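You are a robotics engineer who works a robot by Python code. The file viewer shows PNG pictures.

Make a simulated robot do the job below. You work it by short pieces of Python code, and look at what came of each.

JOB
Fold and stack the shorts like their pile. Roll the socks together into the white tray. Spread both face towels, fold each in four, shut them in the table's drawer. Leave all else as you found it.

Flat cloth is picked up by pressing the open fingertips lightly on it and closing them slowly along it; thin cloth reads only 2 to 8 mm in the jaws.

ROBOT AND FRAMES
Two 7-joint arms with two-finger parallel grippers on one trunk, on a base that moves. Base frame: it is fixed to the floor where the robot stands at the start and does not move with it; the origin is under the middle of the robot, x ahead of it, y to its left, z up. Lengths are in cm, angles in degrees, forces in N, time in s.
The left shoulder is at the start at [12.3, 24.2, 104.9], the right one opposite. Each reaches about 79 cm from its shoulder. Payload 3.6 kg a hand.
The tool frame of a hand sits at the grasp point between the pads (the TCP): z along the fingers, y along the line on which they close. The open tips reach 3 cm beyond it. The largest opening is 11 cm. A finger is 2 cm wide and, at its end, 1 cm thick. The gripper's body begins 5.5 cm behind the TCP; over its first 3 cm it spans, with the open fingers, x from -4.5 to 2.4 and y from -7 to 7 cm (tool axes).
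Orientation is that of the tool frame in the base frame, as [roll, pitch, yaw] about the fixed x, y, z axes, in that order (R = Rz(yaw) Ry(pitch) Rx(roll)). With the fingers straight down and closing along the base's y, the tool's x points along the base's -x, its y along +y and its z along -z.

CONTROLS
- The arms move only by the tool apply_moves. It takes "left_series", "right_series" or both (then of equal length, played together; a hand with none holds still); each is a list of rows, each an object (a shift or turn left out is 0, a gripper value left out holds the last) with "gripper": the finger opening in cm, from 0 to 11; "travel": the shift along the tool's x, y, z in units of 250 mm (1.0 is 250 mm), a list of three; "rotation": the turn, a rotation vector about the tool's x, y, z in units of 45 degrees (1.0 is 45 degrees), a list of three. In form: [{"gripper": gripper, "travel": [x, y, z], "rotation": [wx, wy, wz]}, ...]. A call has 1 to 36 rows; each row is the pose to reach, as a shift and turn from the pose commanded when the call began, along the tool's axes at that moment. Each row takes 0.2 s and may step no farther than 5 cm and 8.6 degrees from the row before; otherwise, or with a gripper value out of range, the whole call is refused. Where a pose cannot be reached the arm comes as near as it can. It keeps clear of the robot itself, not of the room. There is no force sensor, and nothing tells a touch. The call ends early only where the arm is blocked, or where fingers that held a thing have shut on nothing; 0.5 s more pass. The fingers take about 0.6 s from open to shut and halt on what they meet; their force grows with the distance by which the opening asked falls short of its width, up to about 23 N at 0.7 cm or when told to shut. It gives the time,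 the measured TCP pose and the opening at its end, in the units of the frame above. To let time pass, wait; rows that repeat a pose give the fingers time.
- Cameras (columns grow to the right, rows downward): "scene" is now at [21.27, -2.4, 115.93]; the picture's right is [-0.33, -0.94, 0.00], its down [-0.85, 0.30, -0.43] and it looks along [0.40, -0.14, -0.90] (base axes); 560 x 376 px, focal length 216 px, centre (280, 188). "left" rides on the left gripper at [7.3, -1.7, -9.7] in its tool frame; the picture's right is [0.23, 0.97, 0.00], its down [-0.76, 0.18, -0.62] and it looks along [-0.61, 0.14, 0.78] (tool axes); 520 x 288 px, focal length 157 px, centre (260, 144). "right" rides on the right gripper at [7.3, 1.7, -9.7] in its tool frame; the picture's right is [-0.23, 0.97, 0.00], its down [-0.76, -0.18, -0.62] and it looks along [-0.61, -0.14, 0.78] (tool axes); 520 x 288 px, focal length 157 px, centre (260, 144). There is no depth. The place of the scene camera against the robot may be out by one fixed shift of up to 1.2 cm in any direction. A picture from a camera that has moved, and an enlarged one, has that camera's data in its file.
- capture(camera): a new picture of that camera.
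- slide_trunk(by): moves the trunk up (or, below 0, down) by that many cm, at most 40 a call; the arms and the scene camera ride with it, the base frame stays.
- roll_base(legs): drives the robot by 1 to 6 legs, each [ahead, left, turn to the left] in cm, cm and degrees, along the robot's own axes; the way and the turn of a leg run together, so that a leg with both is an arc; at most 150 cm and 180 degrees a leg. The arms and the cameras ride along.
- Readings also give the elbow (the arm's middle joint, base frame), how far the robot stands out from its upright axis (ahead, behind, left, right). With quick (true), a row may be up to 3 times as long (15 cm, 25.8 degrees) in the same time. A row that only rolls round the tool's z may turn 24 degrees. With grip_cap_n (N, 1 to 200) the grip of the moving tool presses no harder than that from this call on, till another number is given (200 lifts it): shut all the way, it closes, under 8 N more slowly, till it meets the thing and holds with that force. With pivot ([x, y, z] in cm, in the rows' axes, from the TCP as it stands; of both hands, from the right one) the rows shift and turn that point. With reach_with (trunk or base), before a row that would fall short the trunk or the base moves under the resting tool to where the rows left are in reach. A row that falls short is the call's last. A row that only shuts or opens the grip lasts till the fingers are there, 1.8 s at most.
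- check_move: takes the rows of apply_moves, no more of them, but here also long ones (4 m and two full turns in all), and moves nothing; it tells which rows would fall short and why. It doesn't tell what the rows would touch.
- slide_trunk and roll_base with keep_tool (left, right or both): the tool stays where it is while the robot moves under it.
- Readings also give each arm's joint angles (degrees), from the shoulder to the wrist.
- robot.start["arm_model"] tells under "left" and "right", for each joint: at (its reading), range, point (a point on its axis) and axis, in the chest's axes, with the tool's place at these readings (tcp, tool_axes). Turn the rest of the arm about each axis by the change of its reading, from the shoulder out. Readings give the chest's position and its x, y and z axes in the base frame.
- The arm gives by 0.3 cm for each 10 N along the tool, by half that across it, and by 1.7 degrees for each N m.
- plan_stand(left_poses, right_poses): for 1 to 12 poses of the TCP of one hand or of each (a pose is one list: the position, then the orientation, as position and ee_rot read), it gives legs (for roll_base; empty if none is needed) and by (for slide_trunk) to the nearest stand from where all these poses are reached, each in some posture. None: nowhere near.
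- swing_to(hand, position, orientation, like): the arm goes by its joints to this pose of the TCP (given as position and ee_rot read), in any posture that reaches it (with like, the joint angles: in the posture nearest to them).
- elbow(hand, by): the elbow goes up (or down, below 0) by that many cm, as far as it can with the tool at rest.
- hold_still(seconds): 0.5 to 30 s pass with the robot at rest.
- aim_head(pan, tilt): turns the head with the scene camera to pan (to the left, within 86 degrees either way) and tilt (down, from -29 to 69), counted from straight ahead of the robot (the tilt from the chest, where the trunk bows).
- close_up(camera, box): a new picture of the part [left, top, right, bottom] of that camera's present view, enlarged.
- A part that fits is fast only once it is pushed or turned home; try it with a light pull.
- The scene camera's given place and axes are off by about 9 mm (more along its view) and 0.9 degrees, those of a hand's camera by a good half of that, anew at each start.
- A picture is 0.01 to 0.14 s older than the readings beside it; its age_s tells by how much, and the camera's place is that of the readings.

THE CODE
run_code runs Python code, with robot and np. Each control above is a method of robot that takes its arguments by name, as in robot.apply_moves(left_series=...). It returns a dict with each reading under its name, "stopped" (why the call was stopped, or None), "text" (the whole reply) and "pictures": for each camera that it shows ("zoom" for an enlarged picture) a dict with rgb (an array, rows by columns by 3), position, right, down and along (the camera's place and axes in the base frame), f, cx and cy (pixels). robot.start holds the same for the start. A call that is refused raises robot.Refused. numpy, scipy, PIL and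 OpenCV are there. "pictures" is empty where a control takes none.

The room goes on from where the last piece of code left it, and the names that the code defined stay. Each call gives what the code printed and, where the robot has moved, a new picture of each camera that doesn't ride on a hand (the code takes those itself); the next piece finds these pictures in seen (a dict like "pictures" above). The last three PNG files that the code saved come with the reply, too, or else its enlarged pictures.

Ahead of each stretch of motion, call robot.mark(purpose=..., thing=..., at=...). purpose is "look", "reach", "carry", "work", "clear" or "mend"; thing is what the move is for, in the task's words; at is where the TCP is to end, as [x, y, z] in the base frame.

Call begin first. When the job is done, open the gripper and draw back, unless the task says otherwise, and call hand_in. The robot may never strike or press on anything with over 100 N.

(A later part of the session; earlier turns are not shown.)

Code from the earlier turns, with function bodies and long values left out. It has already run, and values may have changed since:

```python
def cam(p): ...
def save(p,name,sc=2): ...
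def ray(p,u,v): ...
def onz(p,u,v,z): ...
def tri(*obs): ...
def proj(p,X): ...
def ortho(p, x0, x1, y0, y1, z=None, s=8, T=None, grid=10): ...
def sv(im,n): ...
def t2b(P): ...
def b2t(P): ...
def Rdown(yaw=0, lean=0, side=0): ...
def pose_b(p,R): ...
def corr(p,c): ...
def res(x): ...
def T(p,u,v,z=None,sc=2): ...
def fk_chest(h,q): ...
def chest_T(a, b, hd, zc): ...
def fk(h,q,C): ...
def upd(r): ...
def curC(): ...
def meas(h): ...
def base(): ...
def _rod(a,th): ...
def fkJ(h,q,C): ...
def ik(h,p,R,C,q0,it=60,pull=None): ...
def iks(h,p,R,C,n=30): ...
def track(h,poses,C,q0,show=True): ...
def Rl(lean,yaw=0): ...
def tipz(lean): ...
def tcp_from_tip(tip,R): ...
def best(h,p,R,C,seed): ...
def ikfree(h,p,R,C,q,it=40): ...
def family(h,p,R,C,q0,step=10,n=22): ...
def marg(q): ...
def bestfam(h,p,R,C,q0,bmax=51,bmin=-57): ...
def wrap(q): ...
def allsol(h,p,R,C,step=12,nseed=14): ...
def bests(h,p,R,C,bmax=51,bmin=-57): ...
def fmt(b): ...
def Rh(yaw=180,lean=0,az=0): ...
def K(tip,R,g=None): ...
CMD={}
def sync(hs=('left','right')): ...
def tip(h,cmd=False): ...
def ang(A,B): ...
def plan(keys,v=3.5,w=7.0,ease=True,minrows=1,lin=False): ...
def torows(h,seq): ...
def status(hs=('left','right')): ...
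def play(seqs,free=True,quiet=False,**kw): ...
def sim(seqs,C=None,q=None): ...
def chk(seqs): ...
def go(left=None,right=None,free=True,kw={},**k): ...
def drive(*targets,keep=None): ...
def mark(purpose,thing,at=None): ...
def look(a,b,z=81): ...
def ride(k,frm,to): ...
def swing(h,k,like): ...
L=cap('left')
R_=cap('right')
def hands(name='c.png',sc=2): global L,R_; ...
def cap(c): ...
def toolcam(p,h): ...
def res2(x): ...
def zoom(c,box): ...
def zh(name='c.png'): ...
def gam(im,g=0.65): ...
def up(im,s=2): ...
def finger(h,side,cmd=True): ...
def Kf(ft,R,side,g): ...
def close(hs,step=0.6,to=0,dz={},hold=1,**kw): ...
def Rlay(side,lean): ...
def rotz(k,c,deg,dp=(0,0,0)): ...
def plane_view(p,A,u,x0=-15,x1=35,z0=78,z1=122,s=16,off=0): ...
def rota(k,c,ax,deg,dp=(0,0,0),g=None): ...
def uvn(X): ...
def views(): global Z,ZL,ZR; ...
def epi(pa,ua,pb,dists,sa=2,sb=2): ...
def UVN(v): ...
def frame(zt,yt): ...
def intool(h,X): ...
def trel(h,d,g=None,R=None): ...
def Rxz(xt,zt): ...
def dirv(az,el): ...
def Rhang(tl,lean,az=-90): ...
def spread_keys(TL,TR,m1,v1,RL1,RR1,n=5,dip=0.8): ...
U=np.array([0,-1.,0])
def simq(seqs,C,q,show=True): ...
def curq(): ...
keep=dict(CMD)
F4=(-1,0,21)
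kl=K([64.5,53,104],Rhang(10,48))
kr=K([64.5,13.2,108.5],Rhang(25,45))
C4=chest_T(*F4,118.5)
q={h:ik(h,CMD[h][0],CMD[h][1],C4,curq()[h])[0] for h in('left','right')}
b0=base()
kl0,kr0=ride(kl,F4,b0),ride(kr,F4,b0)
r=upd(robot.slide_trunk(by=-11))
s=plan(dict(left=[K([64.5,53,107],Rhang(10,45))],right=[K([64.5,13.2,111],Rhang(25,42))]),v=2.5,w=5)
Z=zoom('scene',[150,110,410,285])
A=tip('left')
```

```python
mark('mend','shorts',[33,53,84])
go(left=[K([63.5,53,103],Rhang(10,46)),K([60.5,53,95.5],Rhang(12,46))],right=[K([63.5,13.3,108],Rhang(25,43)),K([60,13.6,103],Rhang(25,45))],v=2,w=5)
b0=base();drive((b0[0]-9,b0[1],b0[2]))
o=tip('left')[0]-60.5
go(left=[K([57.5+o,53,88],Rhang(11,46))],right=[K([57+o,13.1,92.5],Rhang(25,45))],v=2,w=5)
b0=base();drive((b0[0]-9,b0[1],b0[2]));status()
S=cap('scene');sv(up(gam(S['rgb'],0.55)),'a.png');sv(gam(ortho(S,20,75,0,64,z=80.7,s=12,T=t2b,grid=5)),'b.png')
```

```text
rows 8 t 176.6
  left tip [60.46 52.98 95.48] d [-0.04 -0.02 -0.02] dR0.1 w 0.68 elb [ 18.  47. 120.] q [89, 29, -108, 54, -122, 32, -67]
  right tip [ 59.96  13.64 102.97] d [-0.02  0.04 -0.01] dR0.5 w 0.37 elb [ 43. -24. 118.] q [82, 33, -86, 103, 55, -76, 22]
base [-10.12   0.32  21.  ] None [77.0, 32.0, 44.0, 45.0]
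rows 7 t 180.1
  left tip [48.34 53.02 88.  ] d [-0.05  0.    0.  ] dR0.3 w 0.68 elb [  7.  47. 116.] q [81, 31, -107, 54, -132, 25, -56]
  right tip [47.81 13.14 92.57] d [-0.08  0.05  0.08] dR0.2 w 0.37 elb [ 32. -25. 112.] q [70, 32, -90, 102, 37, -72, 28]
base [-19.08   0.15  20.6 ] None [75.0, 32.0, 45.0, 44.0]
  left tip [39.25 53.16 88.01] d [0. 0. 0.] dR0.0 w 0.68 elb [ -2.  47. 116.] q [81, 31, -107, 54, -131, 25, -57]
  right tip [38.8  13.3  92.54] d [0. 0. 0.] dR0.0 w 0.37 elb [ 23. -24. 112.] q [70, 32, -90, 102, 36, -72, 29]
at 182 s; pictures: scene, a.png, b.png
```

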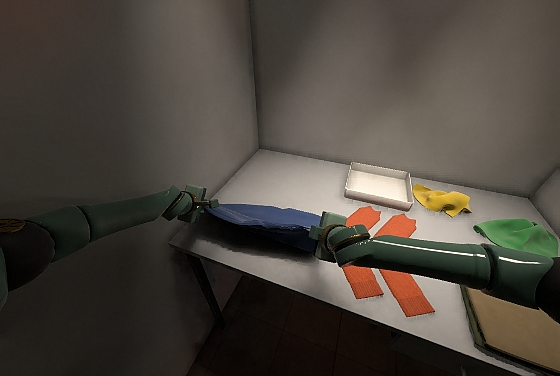

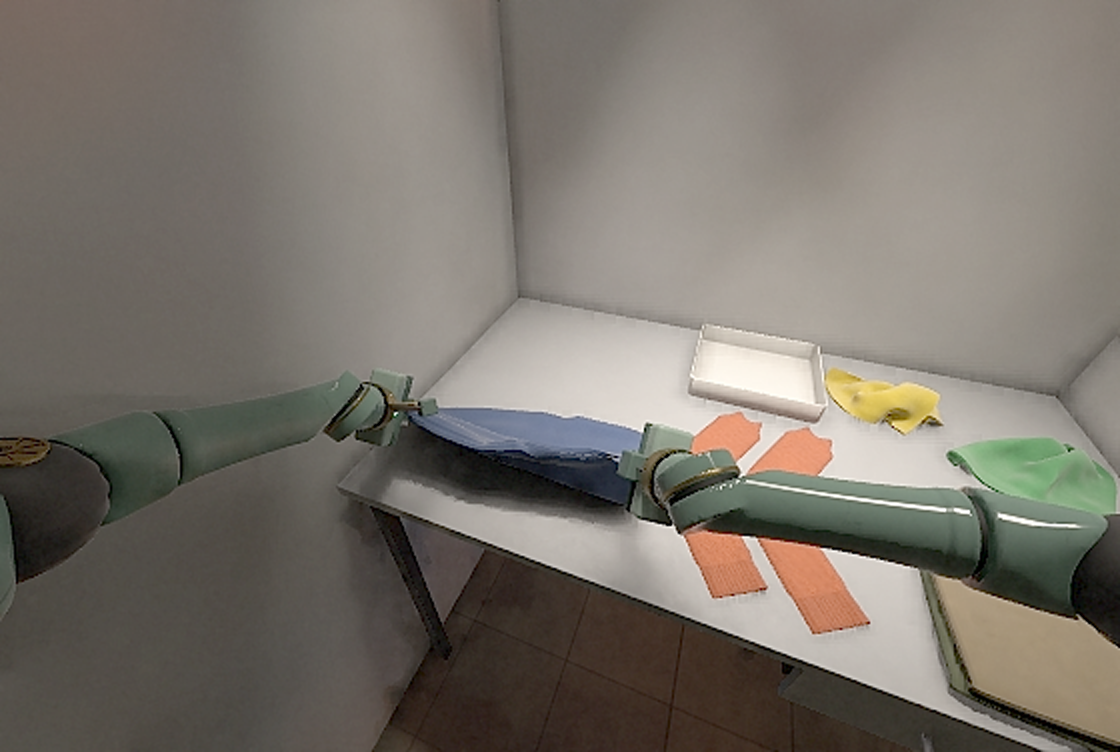

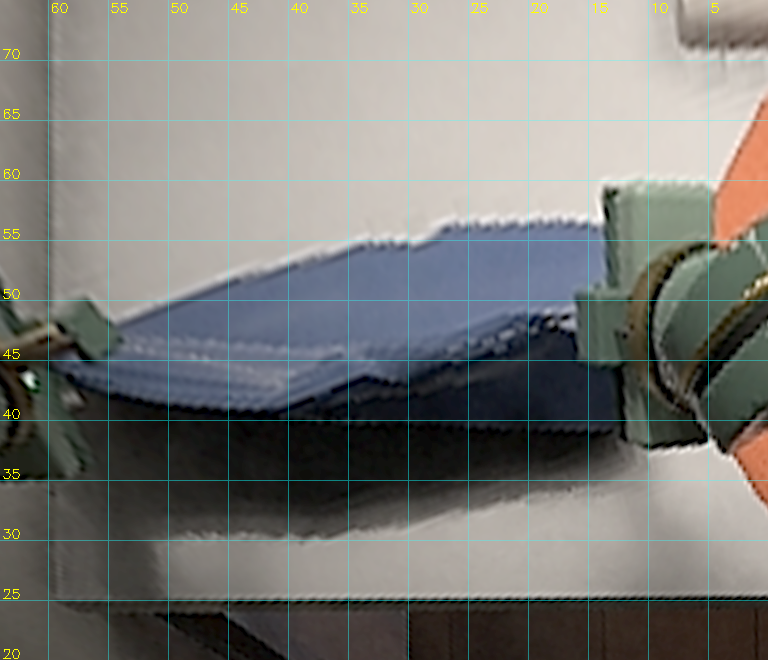

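```python
s=plan(dict(left=[K([34,53,82.2],Rhang(9,46))],right=[K([30.7,13.0,82.0],Rhang(25,45))]),v=1.8,w=5);sim(s);play(s)
S=cap('scene');sv(gam(ortho(S,20,75,0,64,z=80.7,s=12,T=t2b,grid=5)),'b.png');hands()
```

```text
left 0 [37. 53. 90.] [  80.   31. -107.   54. -132.   24.  -57.] err0.0 elb [ -2.  47. 116.]
   left 1 [36. 53. 89.] [  79.   32. -107.   55. -134.   24.  -55.] err0.0 elb [ -3.  48. 116.]
   left 2 [36. 53. 88.] [  78.   33. -106.   56. -136.   23.  -53.] err0.0 elb [ -3.  48. 115.]
   left 4 [34. 53. 87.] [  76.   35. -104.   58. -141.   23.  -50.] err0.0 elb [ -4.  49. 114.]
   left 5 [33. 53. 86.] [  74.   36. -103.   59. -143.   22.  -49.] err0.0 elb [ -5.  49. 114.]
   left 6 [33. 53. 85.] [  73.   37. -102.   60. -145.   22.  -47.] err0.0 elb [ -5.  49. 113.]
   left 8 [32. 53. 84.] [  71.   37. -101.   61. -147.   21.  -46.] err0.0 elb [ -6.  49. 113.]
   left max elbow b 49 min 47, minz 113 maxerr 0.0 minmarg 17
   right 0 [36. 12. 94.] [ 69.  32. -90. 102.  35. -72.  29.] err0.0 elb [ 23. -24. 112.]
   right 1 [36. 12. 93.] [ 67.  32. -90. 102.  33. -72.  31.] err0.0 elb [ 23. -24. 111.]
   right 2 [34. 12. 91.] [ 65.  31. -91. 102.  31. -73.  32.] err0.0 elb [ 22. -24. 110.]
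   right 4 [32. 12. 88.] [ 61.  30. -92. 102.  26. -74.  36.] err0.0 elb [ 21. -24. 108.]
   right 5 [31. 12. 87.] [ 59.  29. -93. 102.  23. -74.  37.] err0.0 elb [ 21. -24. 107.]
   right 6 [30. 12. 86.] [ 57.  29. -94. 101.  20. -74.  39.] err0.0 elb [ 20. -24. 106.]
   right 8 [29. 12. 84.] [ 55.  28. -95. 100.  17. -74.  41.] err0.0 elb [ 19. -24. 105.]
   right max elbow b -24 min -24, minz 105 maxerr 0.0 minmarg 42
rows 9 t 184.3
  left tip [33.97 52.98 82.23] d [-0.03 -0.03  0.02] dR0.2 w 0.68 elb [ -6.  49. 113.] q [71, 38, -100, 61, -148, 22, -46]
  right tip [30.61 13.04 82.1 ] d [-0.09  0.04  0.1 ] dR0.2 w 0.37 elb [ 19. -24. 105.] q [55, 28, -94, 100, 17, -74, 40]
at 185 s; pictures: scene, b.png, c.png
```

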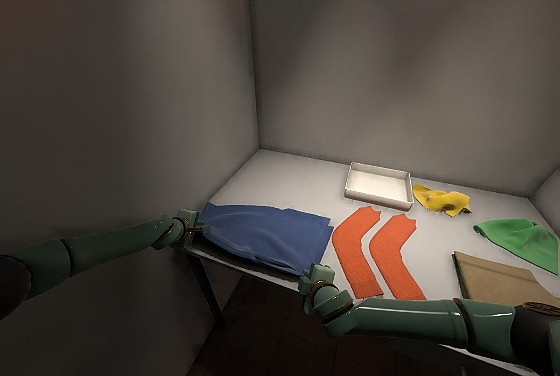

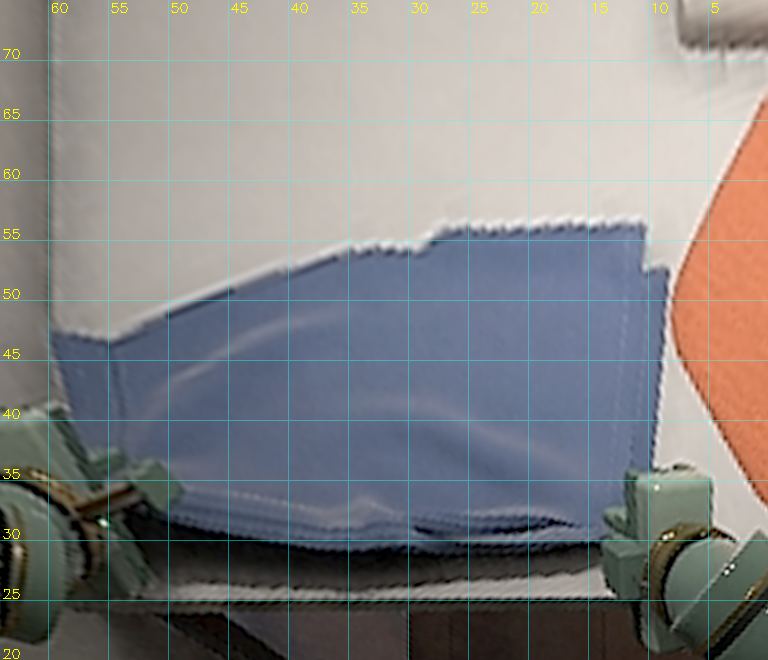

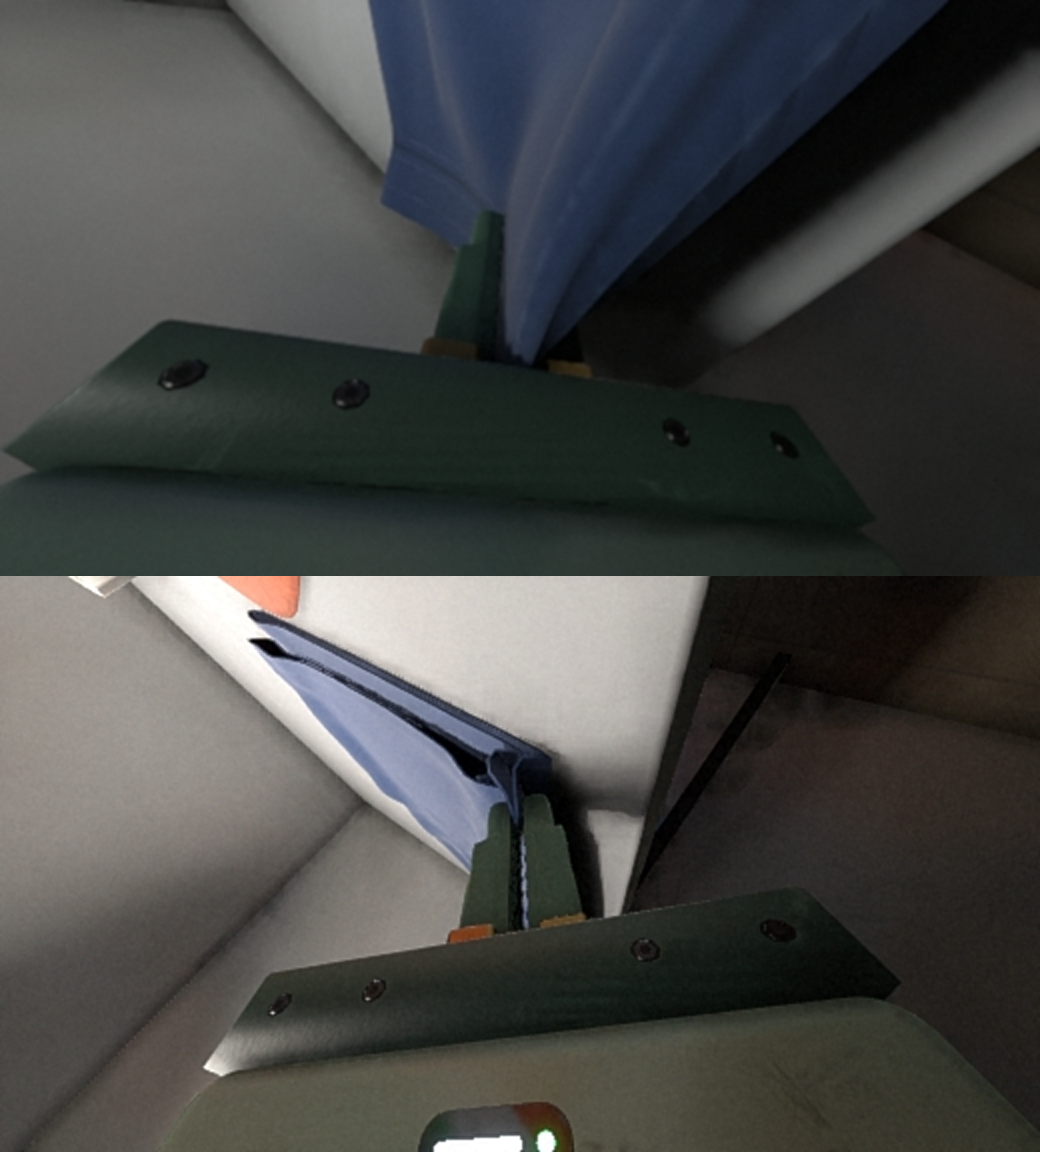

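```python
mark('clear','shorts',[22,52,88])
def wrel(h,d,g=None,R=None): return (CMD[h][0]+np.array(d,float),CMD[h][1] if R is None else R,g)
s=plan(dict(left=[wrel('left',[-0.3,0,0.6],2.8),wrel('left',[-9,-0.5,0.8],3),wrel('left',[-10,-3,6],4)],right=[wrel('right',[-0.3,0,0.6],2.8),wrel('right',[-5,0,0.8],3),wrel('right',[-5.5,0,6],4)]),v=[0.3,1.8,3],lin=True);sim(s)
```

```text
left 0 [32. 53. 84.] [  71.   38. -101.   61. -148.   22.  -46.] err0.0 elb [ -6.  49. 113.]
   left 1 [32. 53. 85.] [  71.   38. -100.   62. -149.   22.  -45.] err0.0 elb [ -6.  49. 113.]
   left 3 [30. 52. 85.] [  70.   42.  -99.   68. -154.   25.  -43.] err0.0 elb [ -8.  50. 113.]
   left 5 [27. 52. 85.] [  67.   48.  -95.   78. -162.   28.  -40.] err0.0 elb [-11.  52. 113.]
   left 6 [25. 52. 85.] [  58.   51.  -83.   82. -163.   32.  -49.] err0.0 elb [-14.  52. 111.]
   left 8 [22. 51. 87.] [  34.   50.  -47.   92. -163.   46.  -75.] err0.1 elb [-19.  50. 106.]
   left 10 [22. 50. 90.] [  41.   56.  -55.   99. -163.   49.  -68.] err0.4 elb [-19.  52. 109.]
   left max elbow b 52 min 49, minz 106 maxerr 0.4 minmarg 1
   right 0 [29. 12. 84.] [ 55.  28. -94. 101.  17. -75.  40.] err0.0 elb [ 19. -24. 105.]
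   right 1 [29. 12. 84.] [ 55.  28. -94. 101.  18. -75.  40.] err0.0 elb [ 19. -24. 105.]
   right 3 [28. 12. 85.] [ 54.  28. -94. 103.  18. -77.  41.] err0.0 elb [ 19. -24. 105.]
   right 5 [26. 12. 85.] [ 52.  28. -94. 105.  18. -81.  42.] err0.0 elb [ 18. -24. 104.]
   right 6 [25. 12. 85.] [ 52.  27. -94. 107.  17. -83.  43.] err0.0 elb [ 18. -24. 104.]
   right 8 [23. 12. 87.] [ 51.  28. -92. 112.  21. -89.  43.] err0.0 elb [ 18. -24. 104.]
   right 10 [23. 12. 90.] [ 52.  28. -90. 117.  26. -94.  43.] err0.0 elb [ 19. -24. 105.]
   right max elbow b -24 min -24, minz 104 maxerr 0.0 minmarg 27
at 185 s; pictures: none, as the robot has not moved
```

```python
go(left=[wrel('left',[-0.3,0,0.6],2.8)],right=[wrel('right',[-0.3,0,0.6],2.8)],v=0.3)
b0=base();drive((b0[0]-9,b0[1]-0.5,b0[2]))
F5=(1,1,38);b0=base()
kl=ride(K([31,34.3,98],Rh(180,2),8),F5,b0);kr=ride(K([49,34.3,98],Rh(180,2),8),F5,b0)
s=plan(dict(left=[wrel('left',[0,-3,6],4),kl],right=[wrel('right',[0,0,6],4),kr]),v=3.5,w=7);sim(s);chk(s)
Z=zoom('scene',[170,170,370,304]);sv(up(gam(Z['rgb'],0.55)),'a.png')
```

```text
rows 4 t 185.8
  left tip [33.66 53.   82.79] d [-0.01  0.02 -0.03] dR0.1 w 2.82 elb [ -7.  50. 113.] q [71, 39, -100, 63, -149, 23, -46]
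  right tip [30.39 12.99 82.66] d [ 0.08 -0.05 -0.04] dR0.2 w 2.82 elb [ 19. -24. 105.] q [55, 28, -94, 102, 18, -76, 40]
base [-27.87  -0.36  20.8 ] None [70.0, 30.0, 48.0, 42.0]
   left 0 [23. 51. 86.] [  73.   40. -100.   67. -150.   26.  -45.] err0.0 elb [-16.  50. 114.]
   left 2 [23. 48. 91.] [  79.   43. -100.   80. -153.   39.  -45.] err0.0 elb [-16.  51. 117.]
   left 4 [22. 45. 94.] [  84.   41. -100.   86. -150.   57.  -41.] err0.0 elb [-15.  50. 119.]
   left 7 [20. 38. 98.] [  90.   36.  -99.   92. -144.   80.  -31.] err0.0 elb [-12.  49. 121.]
   left 9 [18. 34. 99.] [  92.   33.  -97.   96. -140.   92.  -22.] err0.0 elb [-11.  48. 122.]
   left 11 [ 15.  29. 101.] [  92.   30.  -94.   99. -136.  100.  -10.] err0.0 elb [ -9.  47. 122.]
   left 14 [ 11.  23. 101.] [  88.   26.  -89.  104. -132.  107.    6.] err0.0 elb [ -8.  45. 121.]
   left max elbow b 51 min 45, minz 114 maxerr 0.0 minmarg 11
   right 0 [20. 11. 86.] [ 56.  29. -93. 104.  20. -77.  40.] err0.0 elb [ 11. -25. 106.]
   right 2 [20. 11. 91.] [ 60.  31. -90. 112.  31. -84.  36.] err0.0 elb [ 12. -25. 108.]
   right 4 [20. 12. 94.] [ 70.  32. -91. 113.  49. -82.  21.] err0.0 elb [ 14. -25. 112.]
   right 7 [21. 13. 98.] [ 82.  29. -92. 105.  76. -81.  -5.] err0.0 elb [ 16. -23. 118.]
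   right 9 [23. 14. 99.] [ 87.  24. -92.  94.  93. -85. -23.] err0.0 elb [ 17. -20. 120.]
   right 11 [ 25.  15. 101.] [ 90.  17. -91.  79. 107. -93. -40.] err0.0 elb [ 17. -16. 121.]
   right 14 [ 28.  17. 101.] [  91.    3.  -90.   53.  118. -105.  -60.] err0.0 elb [ 15.  -9. 122.]
   right max elbow b -9 min -25, minz 106 maxerr 0.0 minmarg 26
every row is in reach
at 188 s; pictures: scene, a.png
```

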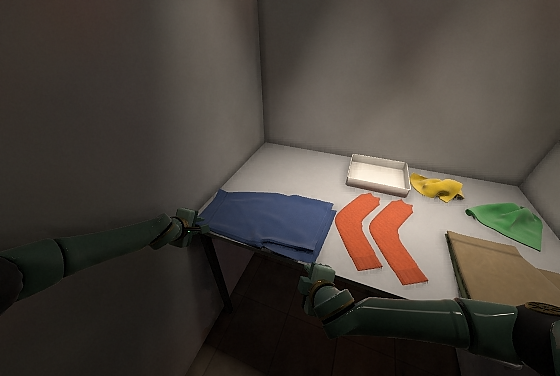

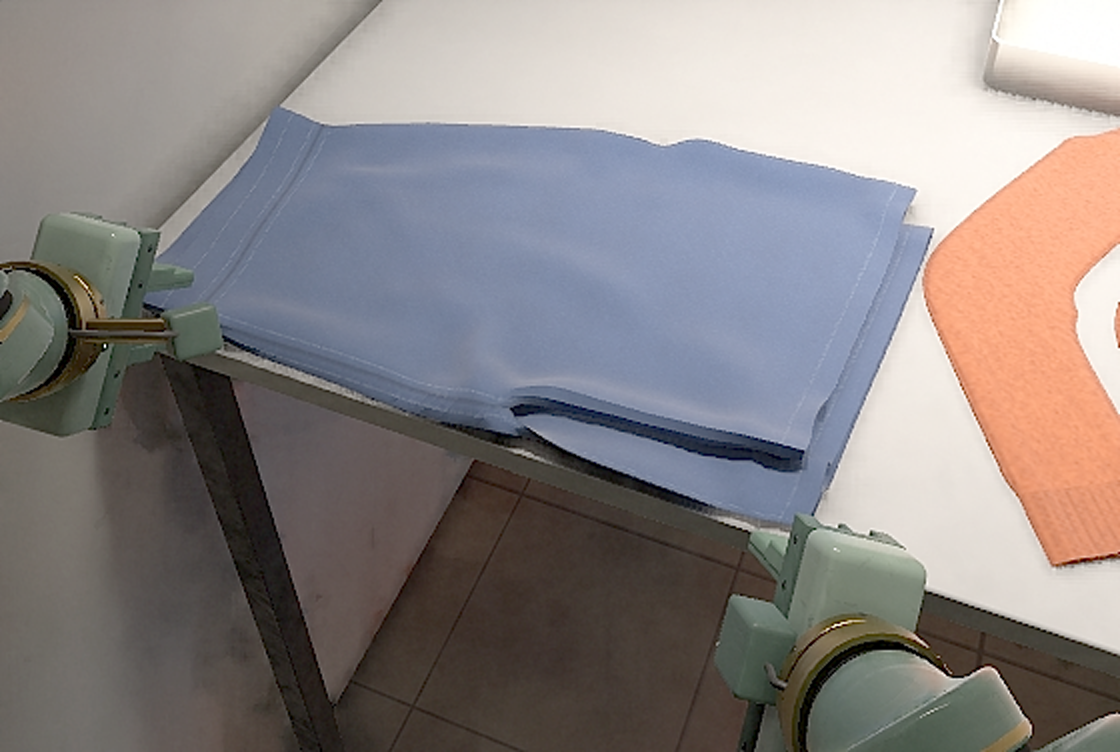

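```python
hands();status()
```

```text
left tip [24.77 52.49 82.79] d [0. 0. 0.] dR0.0 w 2.82 elb [-16.  49. 113.] q [71, 39, -100, 63, -149, 23, -45]
  right tip [21.56 12.51 82.6 ] d [0. 0. 0.] dR0.0 w 2.82 elb [ 10. -24. 105.] q [55, 28, -94, 102, 18, -76, 40]
at 188 s; pictures: c.png
```

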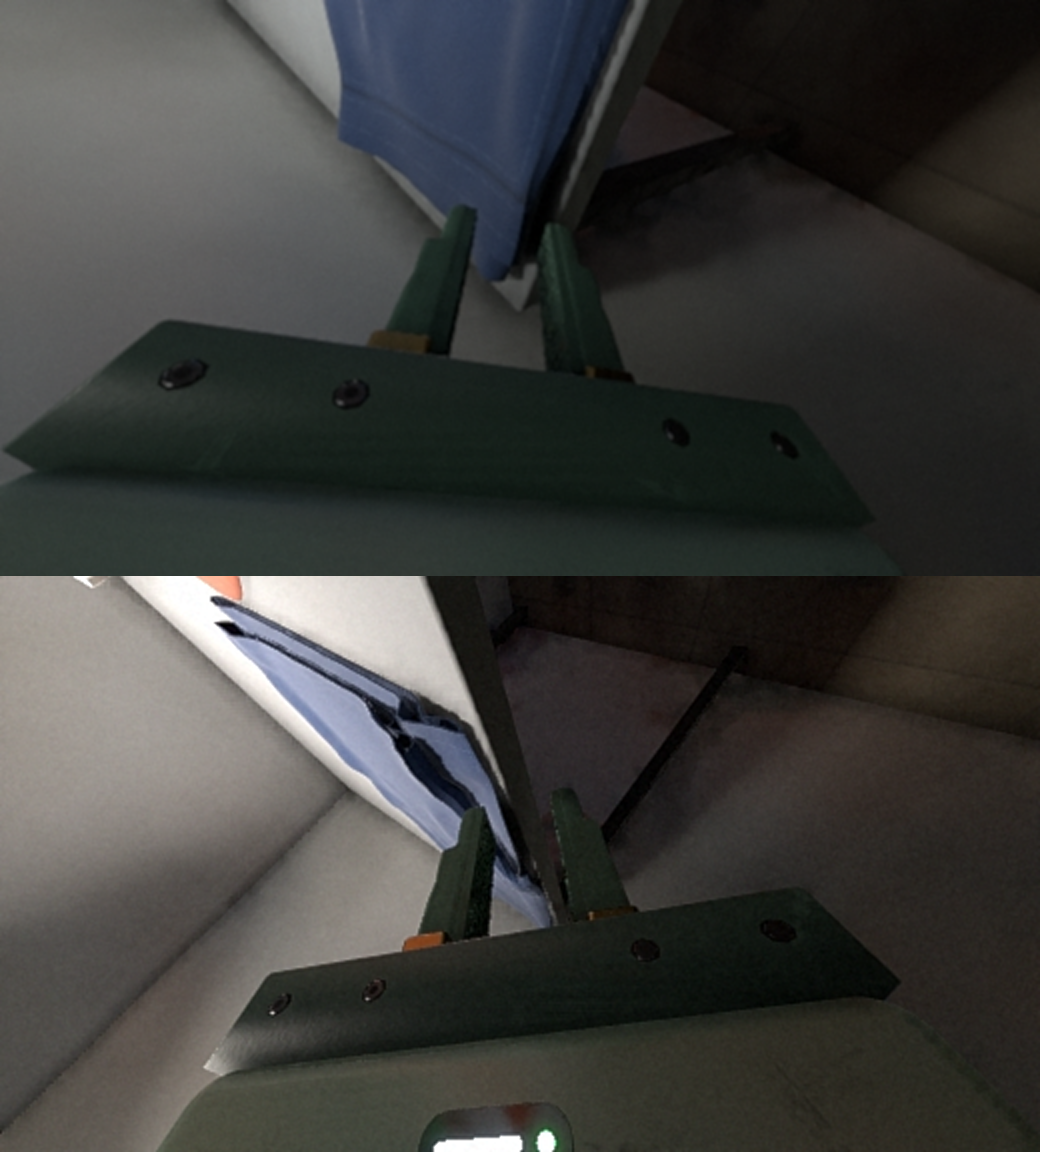

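```python
mark('reach','shorts',[31,34.3,89])
play(s)
drive(F5)
r=upd(robot.slide_trunk(by=-9));sync();status()
upd(robot.aim_head(pan=3,tilt=58))
Z=zoom('scene',[150,95,450,296]);sv(up(gam(Z['rgb'],0.55)),'a.png');hands()
sv(np.vstack([gam(ortho(p,22,62,4,62,z=80.8,s=12,T=t2b,grid=5)) for p in(Z,L,R_)]),'b.png')
```

```text
rows 15 t 191.1
  left tip [10.64 22.51 97.99] d [-0.01 -0.06 -0.01] dR0.3 w 7.89 elb [ -8.  45. 120.] q [88, 26, -89, 104, -133, 107, 6]
  right tip [27.78 17.26 98.03] d [-0.04  0.02  0.03] dR0.2 w 8.02 elb [ 15.  -9. 122.] q [90, 3, -88, 53, 117, -106, -59]
base [ 0.94  1.78 38.  ] None [65.0, 31.0, 41.0, 30.0]
  left tip [31.27 34.55 89.14] d [0. 0. 0.] dR0.0 w 7.89 elb [  8.  53. 114.] q [98, 28, -94, 111, -127, 101, 14]
  right tip [49.21 34.53 89.17] d [0. 0. 0.] dR0.0 w 8.02 elb [ 47.   6. 109.] q [87, 7, -74, 65, 111, -120, -46]
at 198 s; pictures: scene, a.png, c.png, b.png
```

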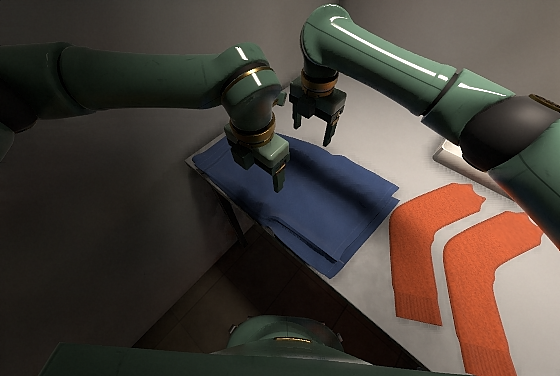

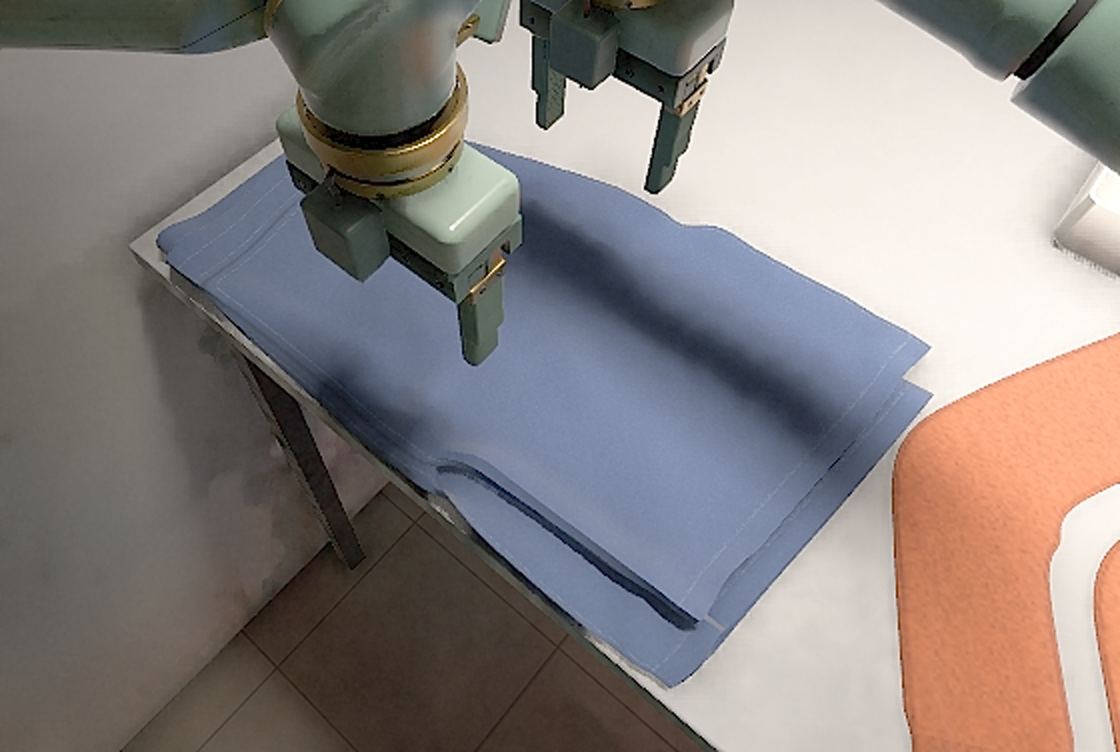

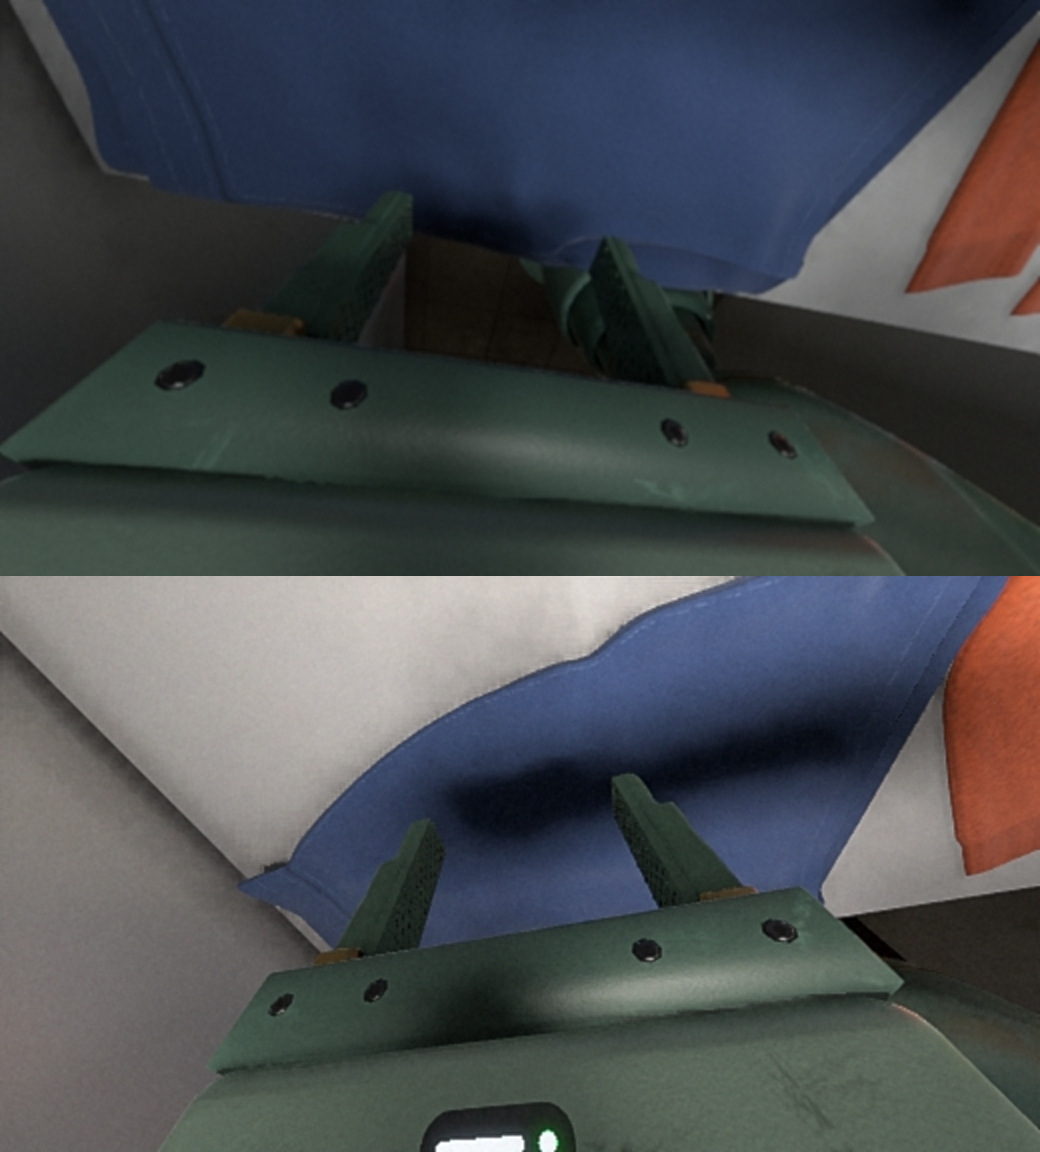

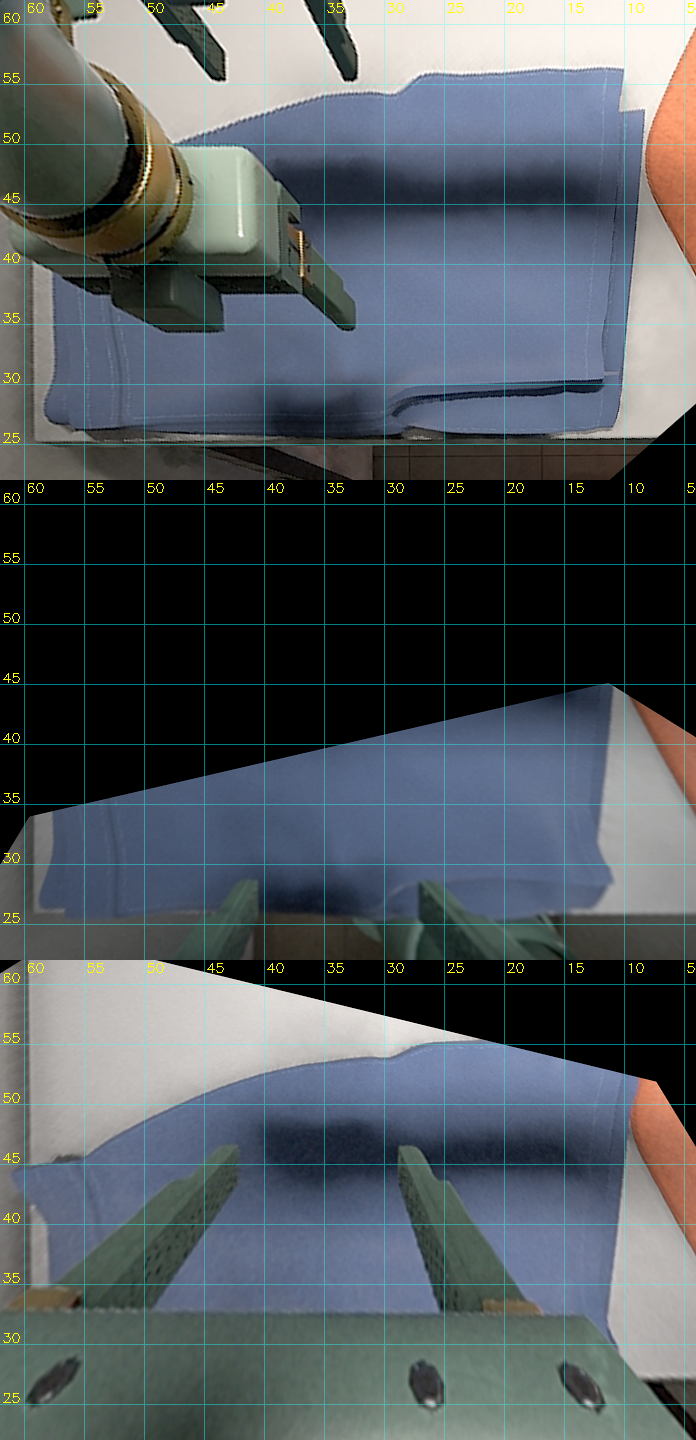

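```python
import time, inspect
status()
hands('c.png')
p=cap('scene'); save(p,'a.png',2)
```

```text
  left tip [31.34 34.58 89.03] d [ 0.07  0.02 -0.11] dR0.1 w 7.89 elb [  8.  53. 114.] q [98, 28, -94, 111, -127, 101, 14]
  right tip [49.29 34.58 89.05] d [ 0.08  0.05 -0.12] dR0.0 w 8.02 elb [ 47.   6. 109.] q [87, 7, -74, 65, 111, -119, -46]
at 198 s; pictures: c.png, a.png
```

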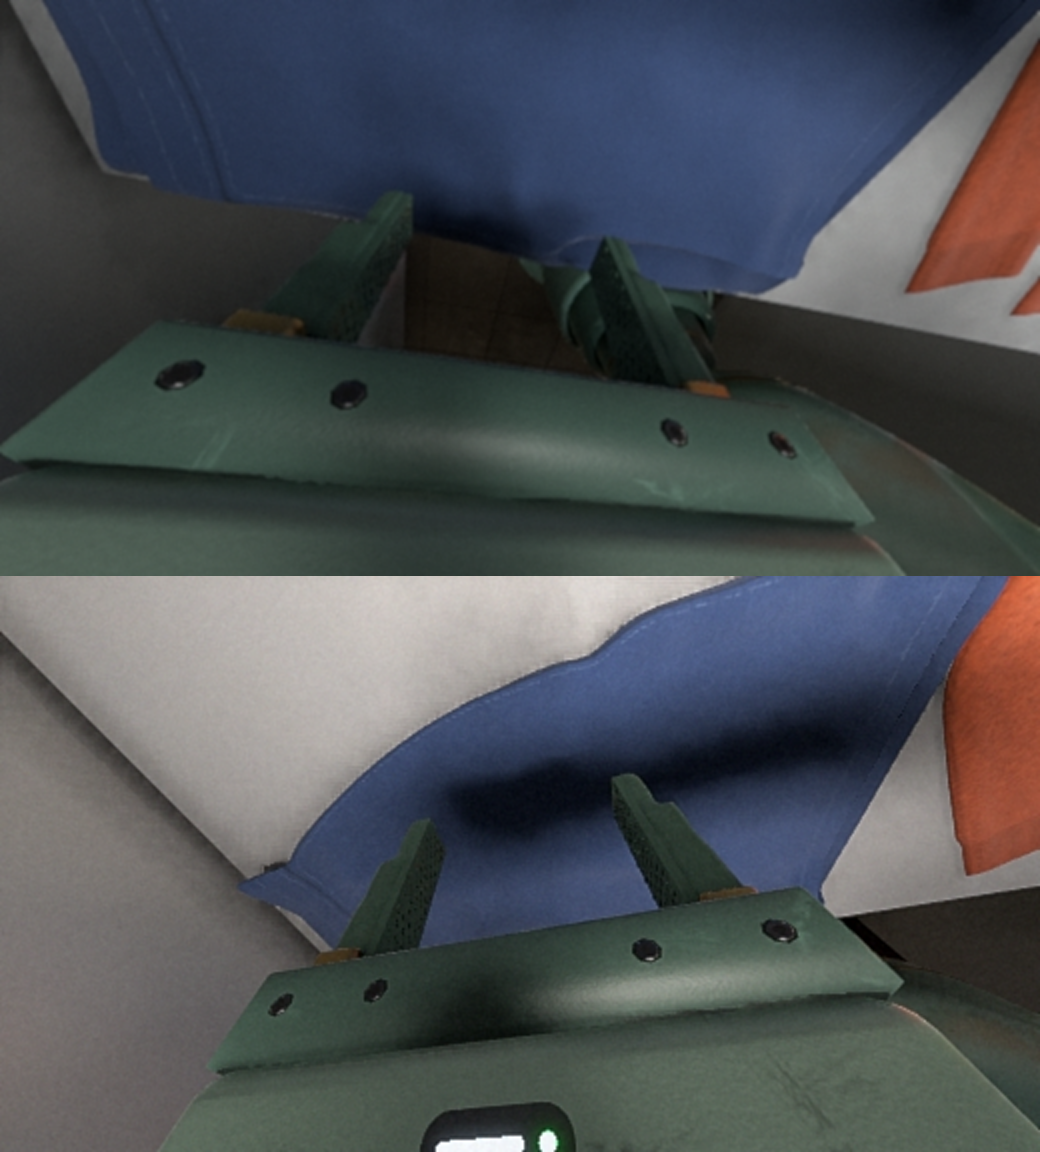

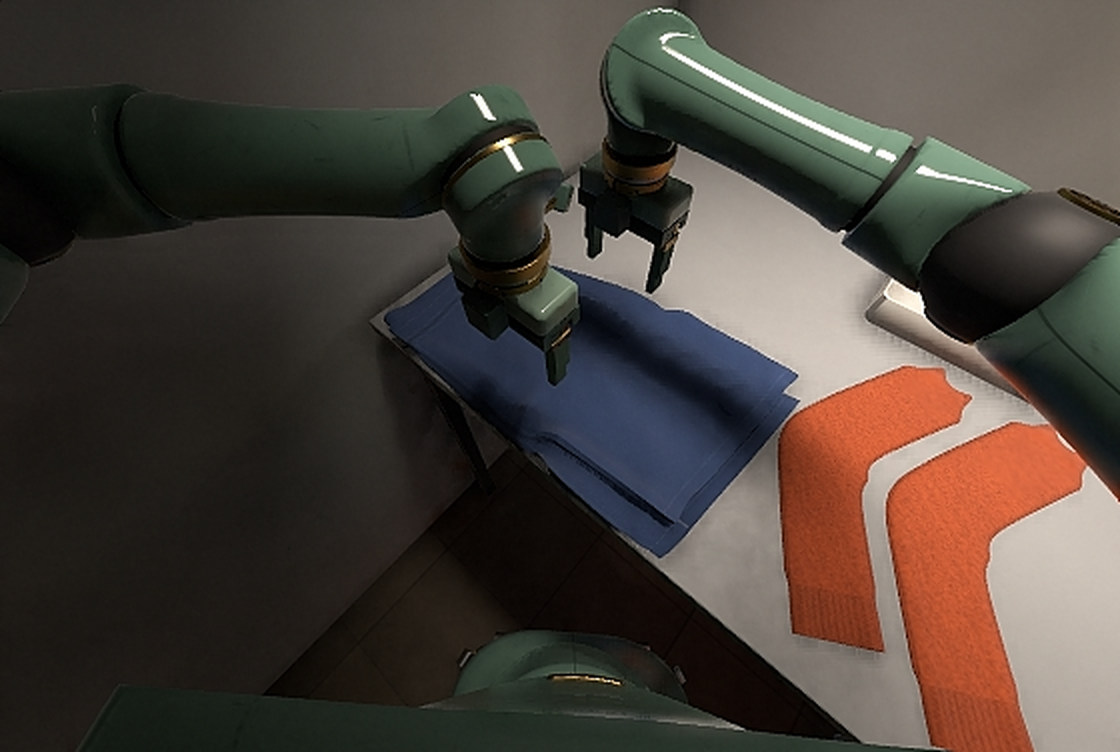

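```python
print(CMD['left'][0] if isinstance(CMD['left'],(tuple,list)) else CMD['left'])
mark('reach','shorts',(48.3,34.4,83.4))
R0=Rh(180,0)
s=plan(dict(left=[K((30.8,34.4,81.2),R0,8),K((30.8,34.4,80.05),R0,8)],right=[K((48.3,34.4,81.6),R0,8),K((48.3,34.4,80.45),R0,8)]),v=2.5)
sim(s)
```

```text
[31.14 34.55 92.14]
   left 0 [31. 35. 91.] [  97.   28.  -95.  111. -128.  100.   15.] err0.0 elb [  8.  53. 113.]
   left 1 [31. 34. 90.] [  95.   27.  -96.  110. -129.   99.   15.] err0.0 elb [  8.  53. 112.]
   left 2 [31. 34. 88.] [  93.   27.  -97.  109. -130.   98.   16.] err0.0 elb [  8.  53. 111.]
   left 3 [31. 34. 86.] [  91.   26.  -99.  107. -132.   96.   16.] err0.0 elb [  9.  52. 110.]
   left 4 [31. 34. 84.] [  89.   26.  -99.  106. -132.   95.   16.] err0.0 elb [  9.  52. 109.]
   left 5 [31. 34. 83.] [  88.   26. -100.  105. -133.   94.   16.] err0.0 elb [  9.  52. 108.]
   left max elbow b 53 min 52, minz 108 maxerr 0.0 minmarg 31
   right 0 [49. 35. 91.] [  86.    7.  -74.   65.  110. -119.  -47.] err0.0 elb [ 47.   6. 108.]
   right 1 [49. 34. 90.] [  84.    7.  -75.   65.  108. -117.  -48.] err0.0 elb [ 47.   6. 107.]
   right 2 [48. 34. 88.] [  82.    6.  -75.   64.  105. -115.  -50.] err0.0 elb [ 47.   6. 106.]
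   right 3 [48. 34. 86.] [  80.    6.  -75.   62.  103. -112.  -52.] err0.0 elb [ 46.   6. 105.]
   right 4 [48. 34. 84.] [  79.    5.  -75.   61.  100. -110.  -54.] err0.0 elb [ 46.   6. 104.]
   right 5 [48. 34. 83.] [  78.    5.  -75.   60.   99. -109.  -55.] err0.0 elb [ 46.   6. 104.]
   right max elbow b 6 min 6, minz 104 maxerr 0.0 minmarg 28
at 198 s; pictures: none, as the robot has not moved
```

```python
play(s,free=False)
hands('c.png')
```

```text
rows 6 t 200.0
  left tip [30.8  34.37 80.08] d [-0.01 -0.04  0.03] dR0.2 w 7.89 elb [  9.  52. 109.] q [88, 26, -100, 105, -133, 94, 16]
  right tip [48.36 34.43 80.53] d [0.04 0.03 0.08] dR0.5 w 8.02 elb [ 46.   6. 104.] q [78, 5, -75, 60, 99, -109, -55]
at 200 s; pictures: scene, c.png
```

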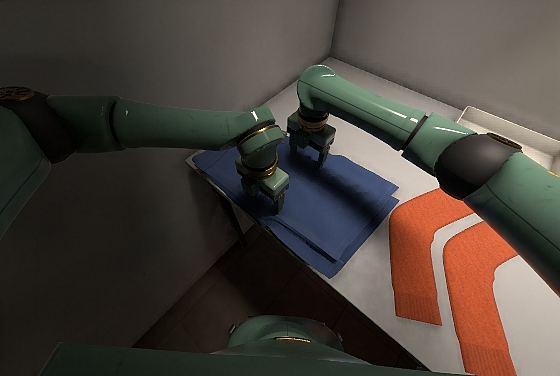

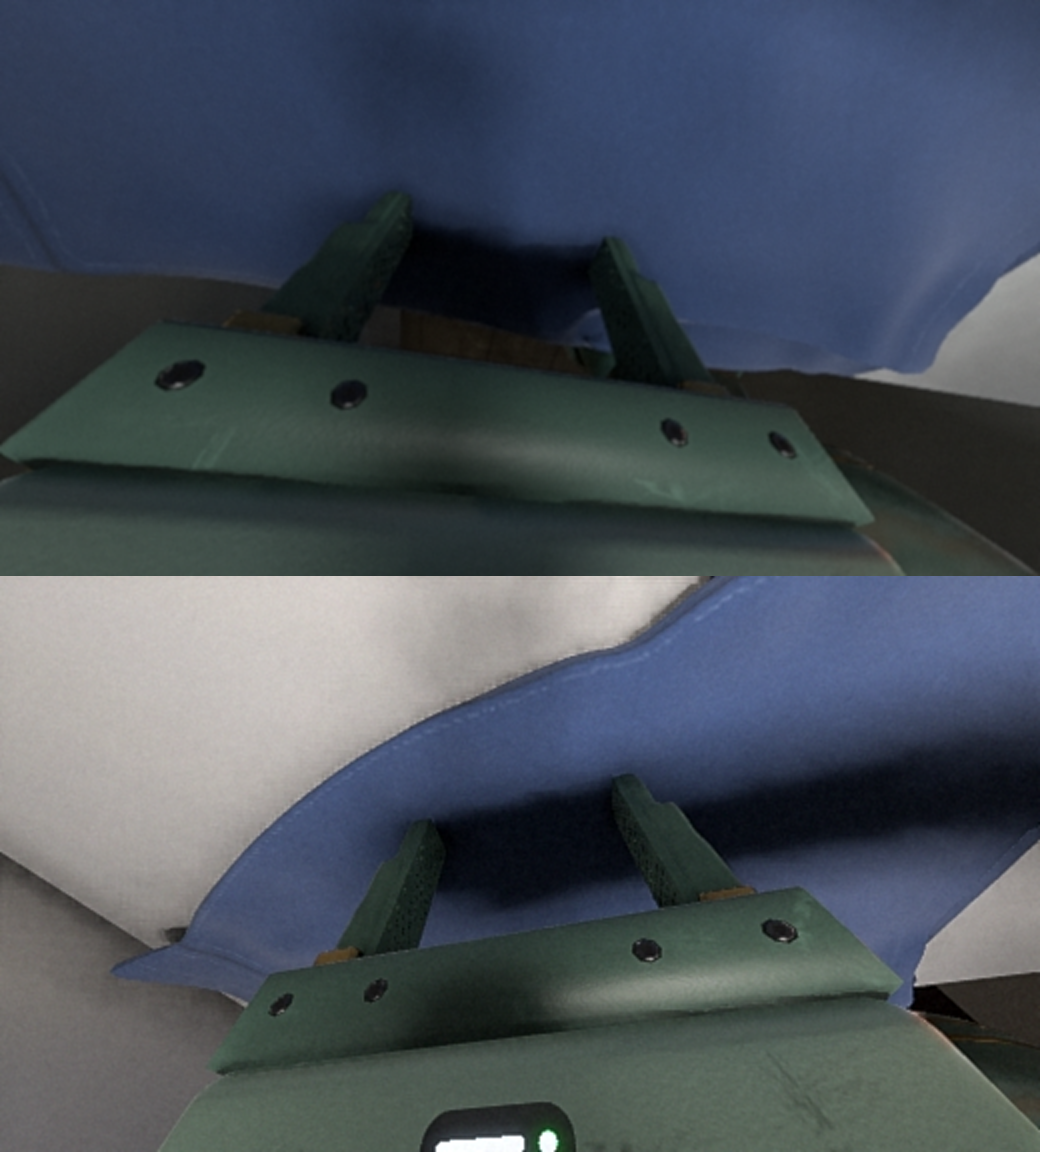

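```python
mark('work','shorts',(48.3,34.4,83.4))
close(['left','right'],step=0.8,dz={'left':-0.15,'right':-0.08})
hands('c.png')
```

```text
rows 11 t 204.2
  left tip [30.86 34.36 80.04] d [ 0.05 -0.04  0.14] dR0.3 w 0.75 elb [  9.  52. 109.] q [88, 26, -100, 105, -133, 94, 16]
  right tip [48.31 34.48 80.56] d [0.01 0.07 0.19] dR0.3 w 1.09 elb [ 46.   6. 104.] q [78, 5, -74, 60, 99, -109, -55]
at 204 s; pictures: scene, c.png
```

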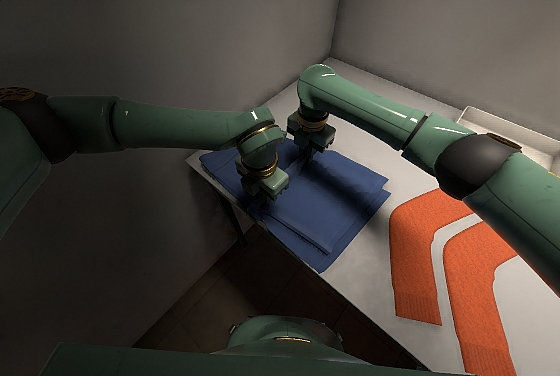

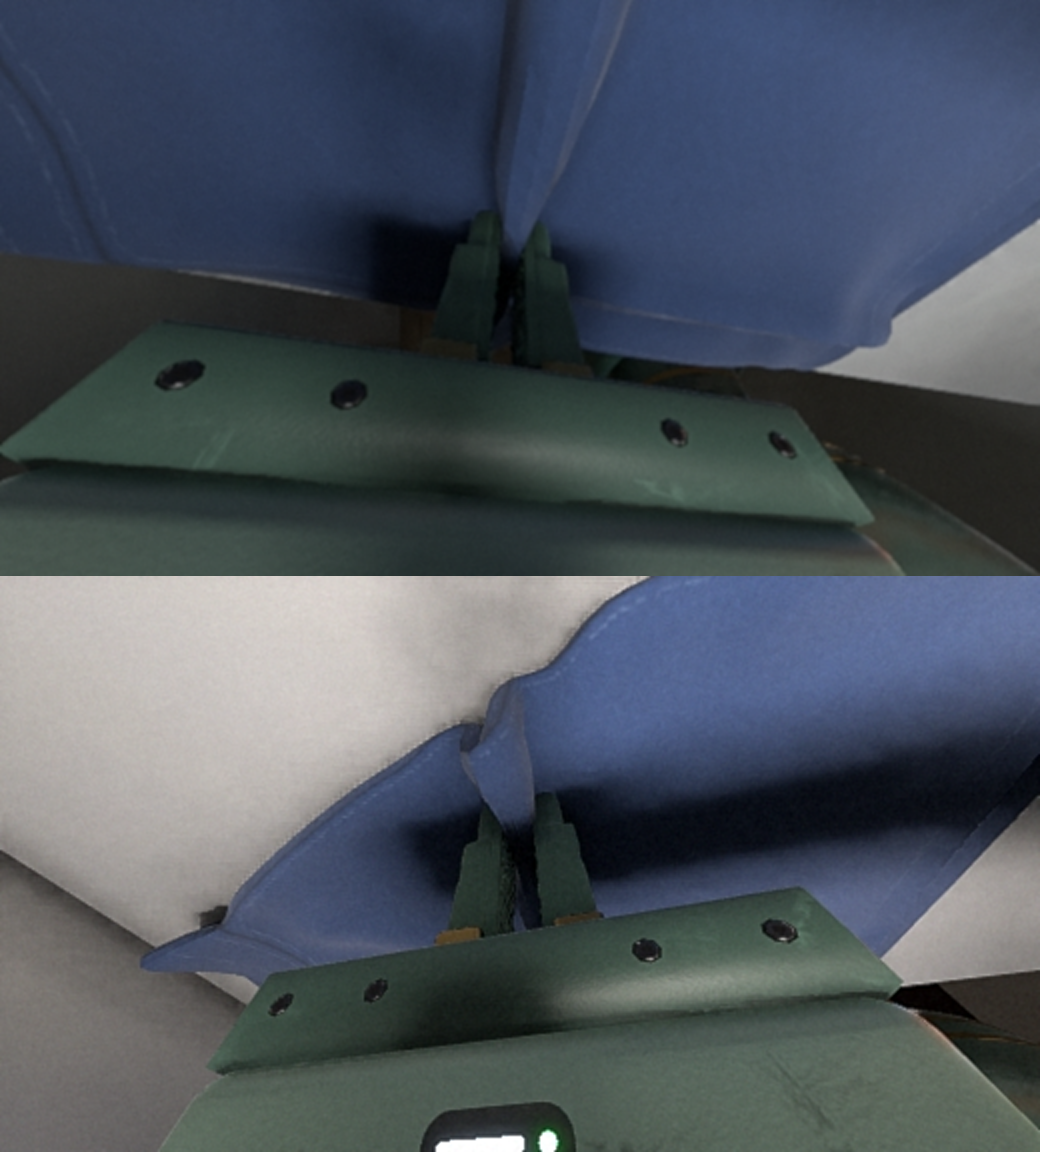

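```python
z1=zoom('right',[200,20,320,190]); save(z1,'a.png',1)
z2=zoom('left',[200,20,320,190]); save(z2,'b.png',1)
print(z1['rgb'].shape)
```

```text
(288, 520, 3)
at 204 s; pictures: a.png, b.png
```

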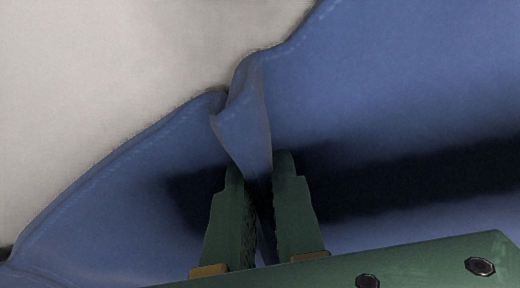

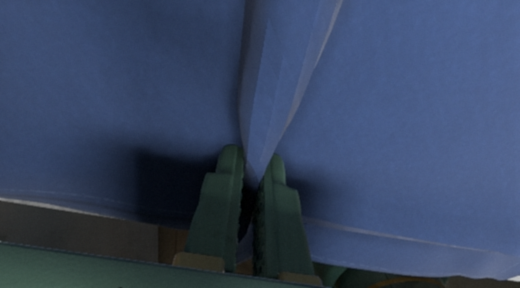

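```python
mark('carry','shorts',(48.3,34.4,88.4))
go(left=[K((30.8,34.4,85.0),R0,0)],right=[K((48.3,34.4,85.4),R0,0)],free=True,v=1.5)
hands('c.png')
z1=zoom('right',[200,20,320,190]); save(z1,'a.png',2)
```

```text
rows 5 t 205.6
  left tip [30.8  34.42 85.  ] d [-0.    0.02  0.  ] dR0.2 w 0.71 elb [  9.  53. 112.] q [94, 27, -98, 109, -129, 98, 15]
  right tip [48.37 34.45 85.31] d [ 0.06  0.04 -0.09] dR0.2 w 1.05 elb [ 47.   5. 106.] q [82, 7, -74, 64, 106, -116, -50]
at 206 s; pictures: scene, c.png, a.png
```

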